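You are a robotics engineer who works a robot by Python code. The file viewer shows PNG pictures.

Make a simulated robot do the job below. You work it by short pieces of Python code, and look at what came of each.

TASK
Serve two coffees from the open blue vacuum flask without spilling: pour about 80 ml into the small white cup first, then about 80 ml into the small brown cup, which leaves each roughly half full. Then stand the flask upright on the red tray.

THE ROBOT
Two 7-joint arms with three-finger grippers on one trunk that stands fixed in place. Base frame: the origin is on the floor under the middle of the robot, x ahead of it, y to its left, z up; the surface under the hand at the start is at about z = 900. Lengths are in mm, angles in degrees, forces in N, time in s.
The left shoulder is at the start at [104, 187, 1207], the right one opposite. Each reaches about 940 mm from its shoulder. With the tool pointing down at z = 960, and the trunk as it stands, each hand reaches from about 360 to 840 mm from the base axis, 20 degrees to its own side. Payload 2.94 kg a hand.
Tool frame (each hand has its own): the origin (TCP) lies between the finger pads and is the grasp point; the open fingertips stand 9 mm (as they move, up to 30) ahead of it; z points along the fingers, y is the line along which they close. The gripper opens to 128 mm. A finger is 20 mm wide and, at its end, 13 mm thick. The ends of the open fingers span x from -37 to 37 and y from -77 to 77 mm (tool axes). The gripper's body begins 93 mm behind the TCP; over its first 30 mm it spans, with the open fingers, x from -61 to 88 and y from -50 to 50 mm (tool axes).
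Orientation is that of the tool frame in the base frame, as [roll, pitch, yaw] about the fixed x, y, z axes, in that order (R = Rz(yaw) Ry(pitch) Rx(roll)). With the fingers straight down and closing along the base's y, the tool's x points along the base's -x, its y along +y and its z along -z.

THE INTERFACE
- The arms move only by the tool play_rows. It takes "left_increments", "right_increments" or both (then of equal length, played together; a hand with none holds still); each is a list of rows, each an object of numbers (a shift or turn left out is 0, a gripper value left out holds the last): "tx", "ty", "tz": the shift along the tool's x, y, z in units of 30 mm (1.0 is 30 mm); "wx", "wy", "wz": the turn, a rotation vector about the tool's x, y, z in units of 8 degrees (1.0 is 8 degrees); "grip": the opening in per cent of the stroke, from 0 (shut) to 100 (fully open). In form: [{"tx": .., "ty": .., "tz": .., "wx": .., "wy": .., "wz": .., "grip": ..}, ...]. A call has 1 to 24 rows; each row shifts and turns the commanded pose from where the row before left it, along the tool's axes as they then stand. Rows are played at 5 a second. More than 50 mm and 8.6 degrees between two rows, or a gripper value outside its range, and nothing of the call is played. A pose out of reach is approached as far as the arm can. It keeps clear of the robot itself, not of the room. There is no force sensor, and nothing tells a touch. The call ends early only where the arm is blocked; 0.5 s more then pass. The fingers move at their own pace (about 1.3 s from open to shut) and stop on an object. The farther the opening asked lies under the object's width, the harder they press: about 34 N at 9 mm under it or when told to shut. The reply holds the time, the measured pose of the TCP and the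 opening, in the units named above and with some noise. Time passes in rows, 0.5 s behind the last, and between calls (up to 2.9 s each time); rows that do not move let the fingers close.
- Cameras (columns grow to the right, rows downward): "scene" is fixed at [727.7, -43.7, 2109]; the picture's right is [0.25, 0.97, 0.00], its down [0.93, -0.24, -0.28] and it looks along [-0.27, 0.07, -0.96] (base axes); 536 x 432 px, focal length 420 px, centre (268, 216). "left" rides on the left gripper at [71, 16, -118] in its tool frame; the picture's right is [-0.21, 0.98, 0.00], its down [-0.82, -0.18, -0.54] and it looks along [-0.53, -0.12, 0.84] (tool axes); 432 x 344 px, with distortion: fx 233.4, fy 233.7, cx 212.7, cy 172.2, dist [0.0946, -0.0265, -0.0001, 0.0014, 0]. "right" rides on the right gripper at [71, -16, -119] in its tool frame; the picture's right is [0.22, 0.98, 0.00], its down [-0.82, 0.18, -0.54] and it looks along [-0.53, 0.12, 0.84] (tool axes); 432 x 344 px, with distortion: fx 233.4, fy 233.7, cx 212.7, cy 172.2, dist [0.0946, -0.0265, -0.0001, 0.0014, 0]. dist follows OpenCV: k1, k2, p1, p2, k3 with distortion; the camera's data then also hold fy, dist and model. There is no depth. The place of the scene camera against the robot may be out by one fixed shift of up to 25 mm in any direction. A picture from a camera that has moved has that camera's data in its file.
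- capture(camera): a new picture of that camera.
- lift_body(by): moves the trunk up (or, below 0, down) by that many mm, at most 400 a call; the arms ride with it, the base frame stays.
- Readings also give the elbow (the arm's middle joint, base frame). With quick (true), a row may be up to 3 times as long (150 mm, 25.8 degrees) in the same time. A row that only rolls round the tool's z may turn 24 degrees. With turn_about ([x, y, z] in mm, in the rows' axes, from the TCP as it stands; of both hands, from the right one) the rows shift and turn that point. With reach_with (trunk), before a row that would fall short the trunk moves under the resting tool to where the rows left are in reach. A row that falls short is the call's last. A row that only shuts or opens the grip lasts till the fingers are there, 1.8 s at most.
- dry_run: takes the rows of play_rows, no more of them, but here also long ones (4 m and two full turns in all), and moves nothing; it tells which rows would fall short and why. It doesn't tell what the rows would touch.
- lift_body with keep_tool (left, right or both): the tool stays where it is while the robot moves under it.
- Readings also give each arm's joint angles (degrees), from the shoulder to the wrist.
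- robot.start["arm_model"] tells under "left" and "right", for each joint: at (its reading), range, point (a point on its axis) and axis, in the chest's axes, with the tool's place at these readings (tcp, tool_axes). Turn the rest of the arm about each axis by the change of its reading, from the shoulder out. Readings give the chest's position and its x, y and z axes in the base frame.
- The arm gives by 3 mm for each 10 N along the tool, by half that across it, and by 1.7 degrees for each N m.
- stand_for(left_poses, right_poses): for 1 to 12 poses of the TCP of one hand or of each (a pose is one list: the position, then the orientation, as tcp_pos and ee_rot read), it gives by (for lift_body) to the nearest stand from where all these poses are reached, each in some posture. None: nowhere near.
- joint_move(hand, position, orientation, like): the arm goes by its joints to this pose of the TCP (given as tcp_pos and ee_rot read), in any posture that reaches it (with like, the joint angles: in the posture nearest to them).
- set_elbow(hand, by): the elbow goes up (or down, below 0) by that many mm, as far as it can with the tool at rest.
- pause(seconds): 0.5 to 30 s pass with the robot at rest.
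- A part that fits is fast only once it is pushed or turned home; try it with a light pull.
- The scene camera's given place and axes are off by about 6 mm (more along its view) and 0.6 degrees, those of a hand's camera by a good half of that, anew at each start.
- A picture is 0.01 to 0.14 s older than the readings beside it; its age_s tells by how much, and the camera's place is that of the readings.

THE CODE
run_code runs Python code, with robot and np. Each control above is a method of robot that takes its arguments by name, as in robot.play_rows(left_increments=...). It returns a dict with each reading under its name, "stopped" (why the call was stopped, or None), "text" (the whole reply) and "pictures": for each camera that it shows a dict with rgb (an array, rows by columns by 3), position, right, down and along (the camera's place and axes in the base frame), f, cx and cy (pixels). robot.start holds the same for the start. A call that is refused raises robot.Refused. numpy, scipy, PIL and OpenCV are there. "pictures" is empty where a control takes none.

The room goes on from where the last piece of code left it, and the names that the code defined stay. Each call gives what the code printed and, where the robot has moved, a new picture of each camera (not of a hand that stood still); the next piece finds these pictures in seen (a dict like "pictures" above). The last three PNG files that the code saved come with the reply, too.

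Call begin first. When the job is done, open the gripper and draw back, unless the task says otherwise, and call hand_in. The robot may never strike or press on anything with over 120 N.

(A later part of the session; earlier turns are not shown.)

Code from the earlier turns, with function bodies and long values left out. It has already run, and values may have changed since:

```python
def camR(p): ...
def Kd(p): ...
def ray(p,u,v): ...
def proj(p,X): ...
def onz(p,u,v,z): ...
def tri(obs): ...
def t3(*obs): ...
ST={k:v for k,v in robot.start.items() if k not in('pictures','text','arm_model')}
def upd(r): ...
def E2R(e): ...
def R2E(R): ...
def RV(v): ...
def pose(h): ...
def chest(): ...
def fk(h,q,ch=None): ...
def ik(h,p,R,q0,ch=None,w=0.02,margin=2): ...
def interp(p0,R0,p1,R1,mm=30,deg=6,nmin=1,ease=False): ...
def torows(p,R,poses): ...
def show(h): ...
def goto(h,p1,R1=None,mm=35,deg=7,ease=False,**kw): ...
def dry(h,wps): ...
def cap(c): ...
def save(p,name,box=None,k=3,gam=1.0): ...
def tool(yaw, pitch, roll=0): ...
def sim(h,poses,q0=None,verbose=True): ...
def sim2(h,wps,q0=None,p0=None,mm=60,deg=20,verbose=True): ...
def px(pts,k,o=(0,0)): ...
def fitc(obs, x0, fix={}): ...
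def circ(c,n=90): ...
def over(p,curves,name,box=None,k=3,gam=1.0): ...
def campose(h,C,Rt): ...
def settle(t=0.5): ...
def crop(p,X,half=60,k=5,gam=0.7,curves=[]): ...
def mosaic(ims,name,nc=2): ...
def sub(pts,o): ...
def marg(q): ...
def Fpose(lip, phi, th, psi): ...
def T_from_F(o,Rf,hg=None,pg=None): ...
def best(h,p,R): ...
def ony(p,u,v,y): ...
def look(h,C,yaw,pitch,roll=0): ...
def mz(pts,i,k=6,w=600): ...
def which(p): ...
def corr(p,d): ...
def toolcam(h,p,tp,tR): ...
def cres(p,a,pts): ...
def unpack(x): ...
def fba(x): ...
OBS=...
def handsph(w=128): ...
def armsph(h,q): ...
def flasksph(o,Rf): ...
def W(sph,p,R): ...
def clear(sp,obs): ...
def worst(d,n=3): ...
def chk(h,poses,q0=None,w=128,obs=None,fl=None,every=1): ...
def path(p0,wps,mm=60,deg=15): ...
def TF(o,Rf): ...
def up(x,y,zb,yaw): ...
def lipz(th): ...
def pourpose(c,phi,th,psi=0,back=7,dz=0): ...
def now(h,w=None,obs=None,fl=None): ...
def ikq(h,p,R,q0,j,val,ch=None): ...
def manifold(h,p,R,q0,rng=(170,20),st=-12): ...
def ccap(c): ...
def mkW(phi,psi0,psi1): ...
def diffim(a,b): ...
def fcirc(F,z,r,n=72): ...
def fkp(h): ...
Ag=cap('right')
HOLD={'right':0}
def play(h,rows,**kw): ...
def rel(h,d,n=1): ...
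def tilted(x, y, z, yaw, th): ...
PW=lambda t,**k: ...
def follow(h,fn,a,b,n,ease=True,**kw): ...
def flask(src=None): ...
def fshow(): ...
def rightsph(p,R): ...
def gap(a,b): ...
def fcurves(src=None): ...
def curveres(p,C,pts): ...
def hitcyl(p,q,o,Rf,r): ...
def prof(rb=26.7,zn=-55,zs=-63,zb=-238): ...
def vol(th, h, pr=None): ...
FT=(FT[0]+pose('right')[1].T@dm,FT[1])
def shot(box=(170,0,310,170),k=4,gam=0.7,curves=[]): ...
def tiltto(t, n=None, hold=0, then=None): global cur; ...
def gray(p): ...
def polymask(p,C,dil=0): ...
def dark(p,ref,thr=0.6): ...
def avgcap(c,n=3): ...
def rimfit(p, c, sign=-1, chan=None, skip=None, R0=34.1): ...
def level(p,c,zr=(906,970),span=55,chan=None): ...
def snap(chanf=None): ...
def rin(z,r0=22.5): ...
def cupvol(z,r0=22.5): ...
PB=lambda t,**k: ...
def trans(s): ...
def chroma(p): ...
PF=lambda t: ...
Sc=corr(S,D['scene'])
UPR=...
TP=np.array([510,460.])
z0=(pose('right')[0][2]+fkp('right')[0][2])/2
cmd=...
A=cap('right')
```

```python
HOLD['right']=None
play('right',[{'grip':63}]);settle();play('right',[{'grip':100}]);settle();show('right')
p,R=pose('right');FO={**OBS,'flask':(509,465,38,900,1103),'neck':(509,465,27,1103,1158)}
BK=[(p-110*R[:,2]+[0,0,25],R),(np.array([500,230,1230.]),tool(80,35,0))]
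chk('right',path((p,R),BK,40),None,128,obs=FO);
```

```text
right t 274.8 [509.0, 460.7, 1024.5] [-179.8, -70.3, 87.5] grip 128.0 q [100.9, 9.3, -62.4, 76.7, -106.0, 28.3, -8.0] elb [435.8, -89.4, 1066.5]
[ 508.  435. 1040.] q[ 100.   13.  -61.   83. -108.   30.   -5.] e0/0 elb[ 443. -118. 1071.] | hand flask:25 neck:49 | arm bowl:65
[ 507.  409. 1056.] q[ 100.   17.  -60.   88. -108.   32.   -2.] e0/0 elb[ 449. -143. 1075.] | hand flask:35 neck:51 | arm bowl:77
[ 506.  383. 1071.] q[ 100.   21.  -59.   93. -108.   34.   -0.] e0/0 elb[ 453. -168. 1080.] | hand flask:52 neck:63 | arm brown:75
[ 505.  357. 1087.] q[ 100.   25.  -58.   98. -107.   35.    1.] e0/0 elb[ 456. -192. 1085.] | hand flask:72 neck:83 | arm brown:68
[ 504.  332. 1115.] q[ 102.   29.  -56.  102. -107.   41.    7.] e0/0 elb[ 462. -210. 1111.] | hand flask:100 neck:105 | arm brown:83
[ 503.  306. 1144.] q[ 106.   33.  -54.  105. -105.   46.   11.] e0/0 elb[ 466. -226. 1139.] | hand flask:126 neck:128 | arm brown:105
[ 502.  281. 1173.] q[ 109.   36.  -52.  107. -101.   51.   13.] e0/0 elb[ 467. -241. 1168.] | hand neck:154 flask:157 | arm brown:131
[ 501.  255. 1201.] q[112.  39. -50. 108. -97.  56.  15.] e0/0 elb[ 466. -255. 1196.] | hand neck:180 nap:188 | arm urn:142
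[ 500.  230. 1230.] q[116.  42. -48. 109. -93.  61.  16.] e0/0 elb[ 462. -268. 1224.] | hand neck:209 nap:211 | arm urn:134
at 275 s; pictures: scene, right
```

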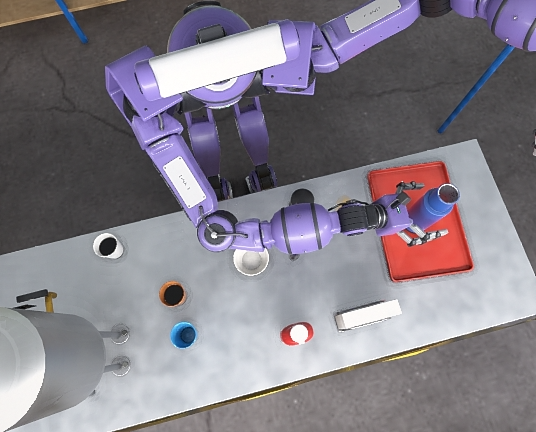

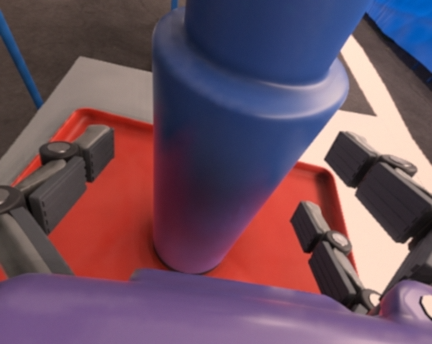

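```python
goto('right',p-60*R[:,2]+[0,0,22],R,mm=12);now('right',obs=FO)
goto('right',p-115*R[:,2]+[0,0,60],R,mm=15);now('right',obs=FO)
goto('right',*BK[1],mm=25);now('right',obs=FO)
F1=ccap('right');save(F1,'a.png',gam=0.8)
FIN=[(np.array([480,-30,1230.]),tool(50,52,0)),(np.array([440,-300,1180.]),tool(10,58,0))]
chk('right',path(pose('right'),FIN,70),None,128,obs=FO);
```

```text
right t 276.4 [506.7, 403.3, 1067.7] [-179.9, -70.3, 87.4] grip 128.0 q [101.4, 18.9, -60.4, 89.9, -108.2, 32.3, 0.0] elb [452.1, -153.0, 1082.3]
  err [-0.05 -0.96  0.97] [-0.   -0.03 -0.19]
  clearance hand flask:39 neck:51 nap2:130 | arm brown:87 bowl:87 lid:112
right t 278.0 [505.4, 352.8, 1124.5] [-180.0, -70.4, 87.5] grip 128.0 q [103.1, 26.6, -55.9, 98.7, -105.0, 37.2, 3.1] elb [461.6, -194.0, 1113.0]
  err [0.72 0.28 1.23] [ 0.1  -0.07 -0.19]
  clearance hand flask:84 neck:87 nap2:135 | arm brown:85 bowl:130 table:141
right t 279.9 [501.0, 231.0, 1228.1] [180.0, -54.9, 79.9] grip 128.0 q [117.0, 42.8, -49.4, 108.5, -91.9, 59.8, 15.8] elb [463.0, -268.4, 1227.0]
  err [ 1.   1.  -1.9] [-0.1   0.02 -0.1 ]
  clearance hand neck:207 nap:209 ketcap:212 | arm urn:134 brown:190 tap:203
[ 496.  166. 1229.] q[117.  52. -48. 116. -90.  65.  24.] e0/0 elb[ 444. -320. 1244.] | hand ketcap:190 ket:207 | arm urn:106
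[ 490.  100. 1229.] q[118.  60. -46. 122. -87.  70.  30.] e0/0 elb[ 418. -367. 1260.] | hand ketcap:181 ket:199 | arm urn:95
[ 485.   35. 1230.] q[118.  69. -44. 126. -83.  75.  34.] e0/0 elb[ 386. -411. 1273.] | hand ketcap:196 ket:213 | arm urn:102
[ 480.  -30. 1230.] q[117.  78. -42. 128. -78.  79.  35.] e0/0 elb[ 346. -449. 1284.] | hand ketcap:218 ket:240 | arm urn:127
[ 470.  -98. 1218.] q[114.  90. -40. 133. -75.  79.  39.] e0/0 elb[ 282. -495. 1289.] | hand brown:225 urn:248 | arm urn:182
[ 460. -165. 1205.] q[111. 104. -41. 136. -72.  76.  39.] e0/0 elb[ 202. -525. 1299.] | hand urn:200 brown:206 | arm urn:210
[ 450. -232. 1192.] q[110. 117. -45. 138. -70.  73.  37.] e0/0 elb[ 121. -534. 1312.] | hand urn:150 brown:202 | arm urn:227
[ 440. -300. 1180.] q[109. 128. -50. 137. -70.  71.  35.] e0/0 elb[  56. -528. 1319.] | hand urn:109 tap:149 | arm urn:238
at 280 s; pictures: scene, right, a.png
```

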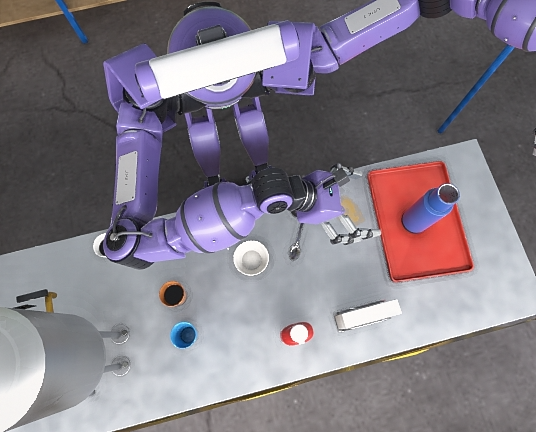

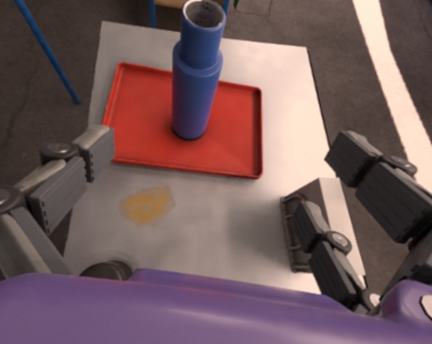

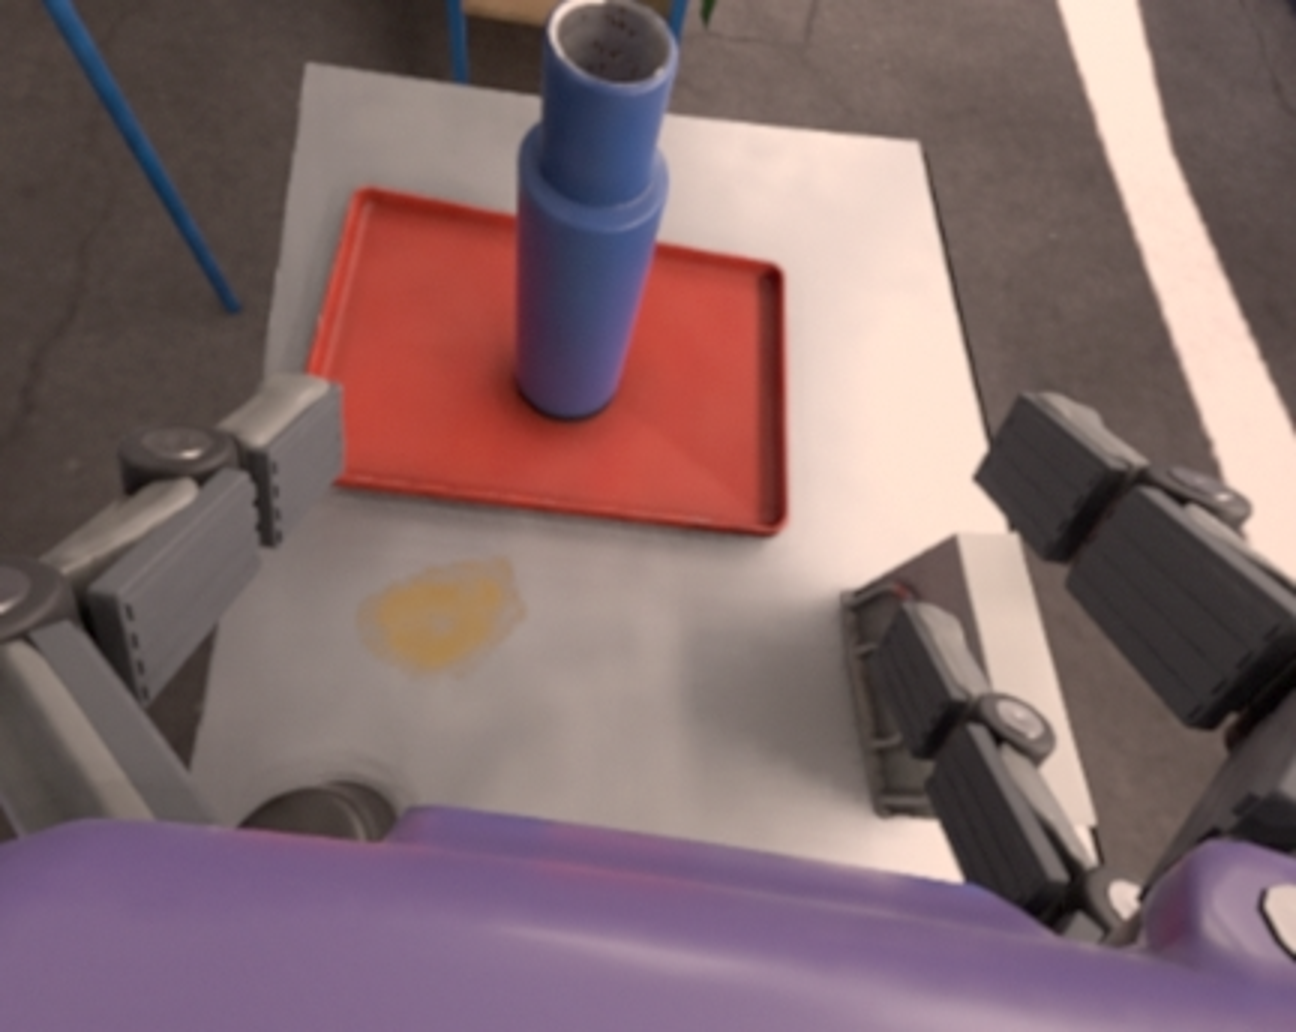

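```python
goto('right',*FIN[0],mm=30);now('right',obs=FO)
goto('right',[430,-320,1190],tool(5,58,0),mm=30);now('right',obs=FO);settle()
F2=avgcap('right');save(F2,'a.png',gam=0.75)
F3=avgcap('scene');save(F3,'b.png',(60,140,500,390),3)
mosaic([over(Sc,[],None,(80,150,480,380),2),over(F3,[],None,(80,150,480,380),2)],'c.png',1)
```

```text
right t 282.2 [480.2, -29.3, 1229.0] [179.7, -38.1, 50.6] grip 128.0 q [115.9, 77.6, -42.1, 129.1, -78.8, 78.7, 35.2] elb [343.0, -450.5, 1285.7]
  err [ 0.2  0.7 -1. ] [-0.07 -0.25  0.42]
  clearance hand ketcap:217 ket:239 bowl:253 | arm urn:127 tap:163 lever:175
right t 284.6 [429.7, -319.4, 1193.2] [-179.9, -31.6, 4.7] grip 128.0 q [104.7, 131.7, -47.7, 137.0, -69.1, 70.6, 36.3] elb [28.2, -521.7, 1336.4]
  err [-0.3  0.6  3.2] [ 0.05  0.41 -0.25]
  clearance hand urn:107 tap:145 tap2:163 | arm urn:247 tap:316 white:328
at 285 s; pictures: scene, right, a.png, b.png, c.png
```

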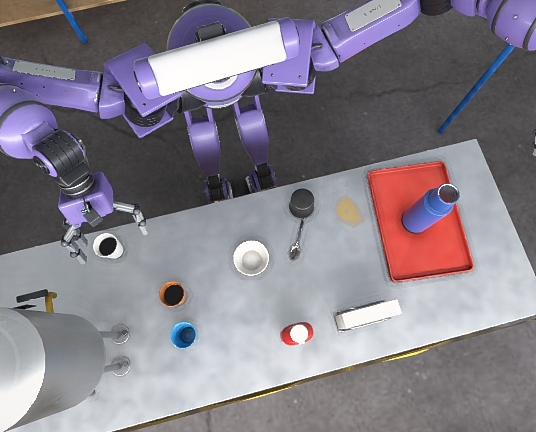

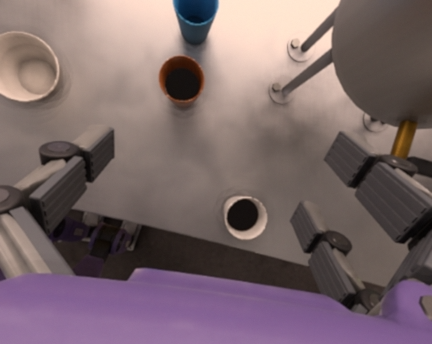

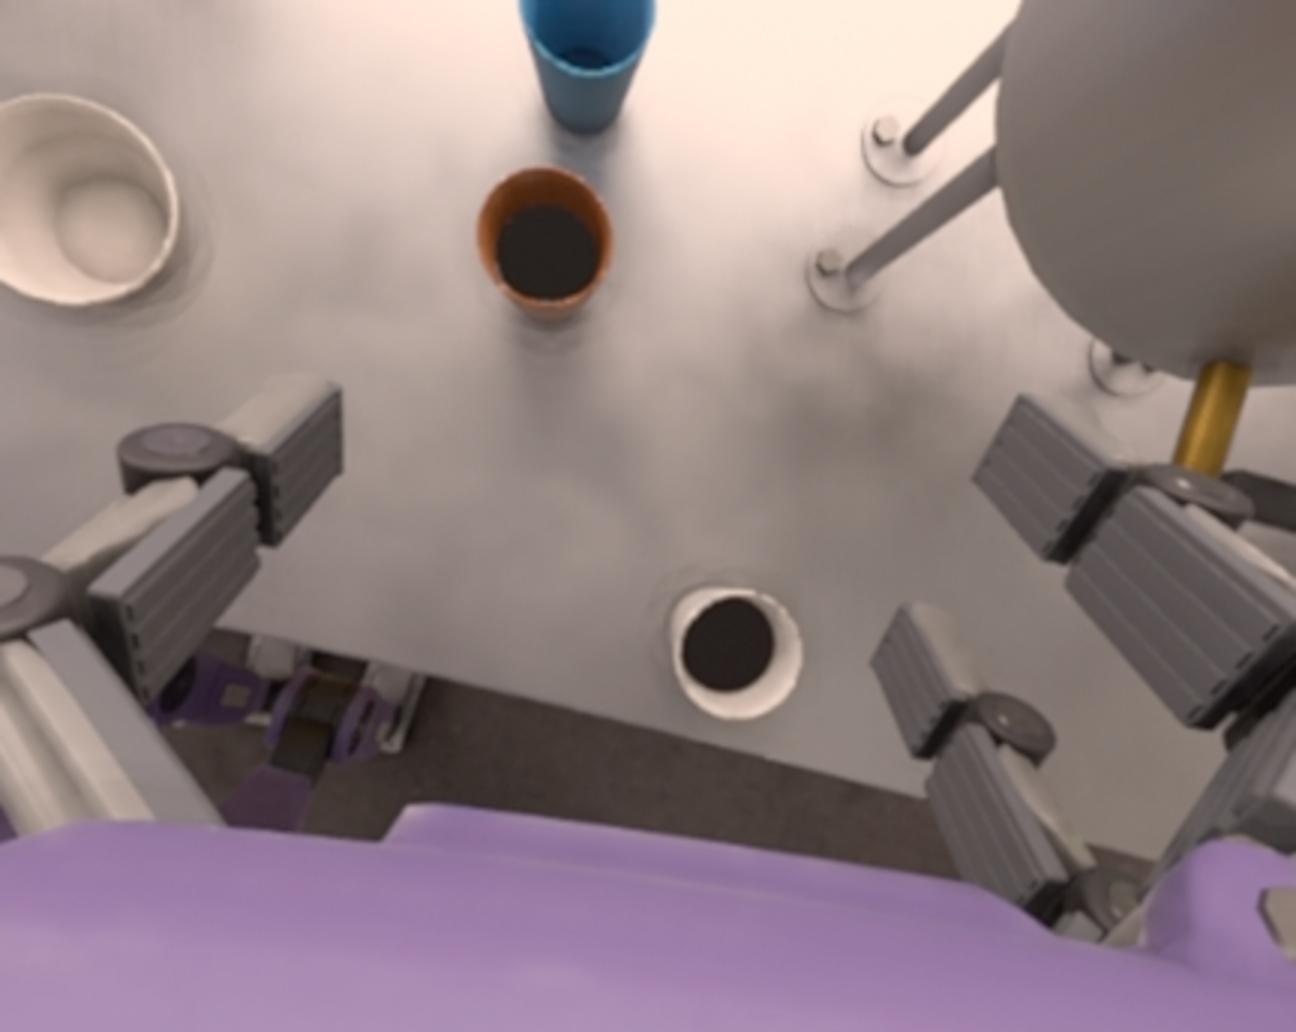

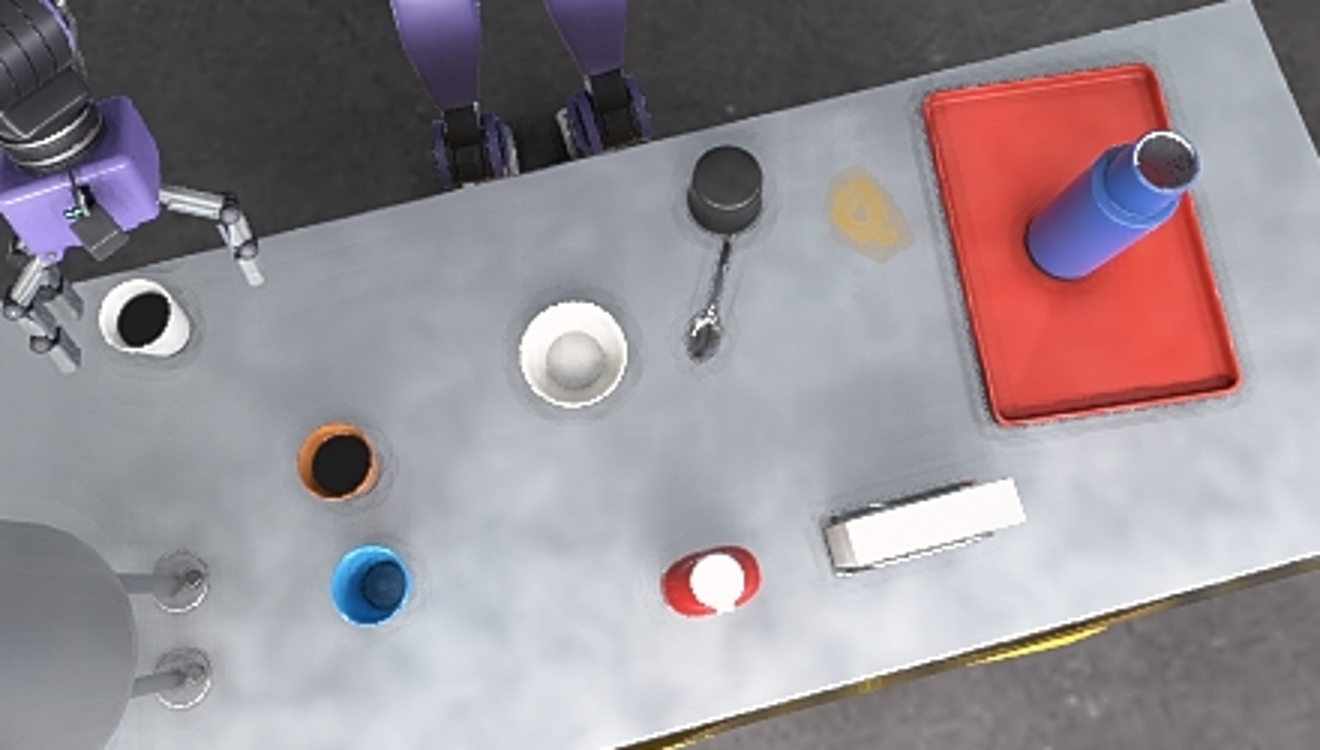

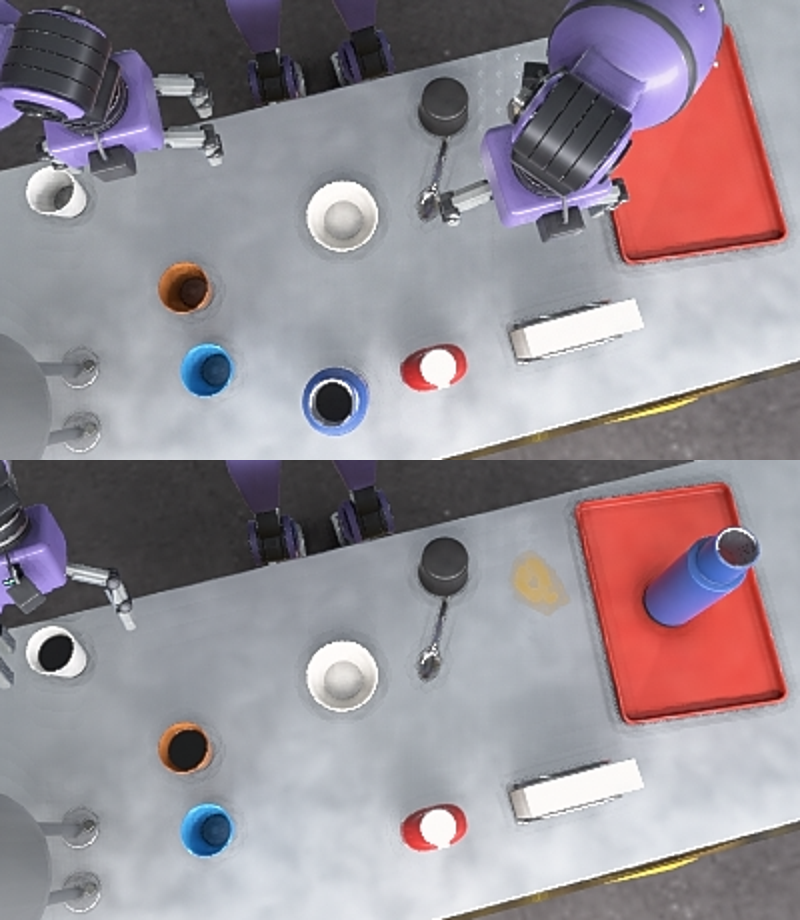

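Request:
hand_in()

```text
Handed in.
```

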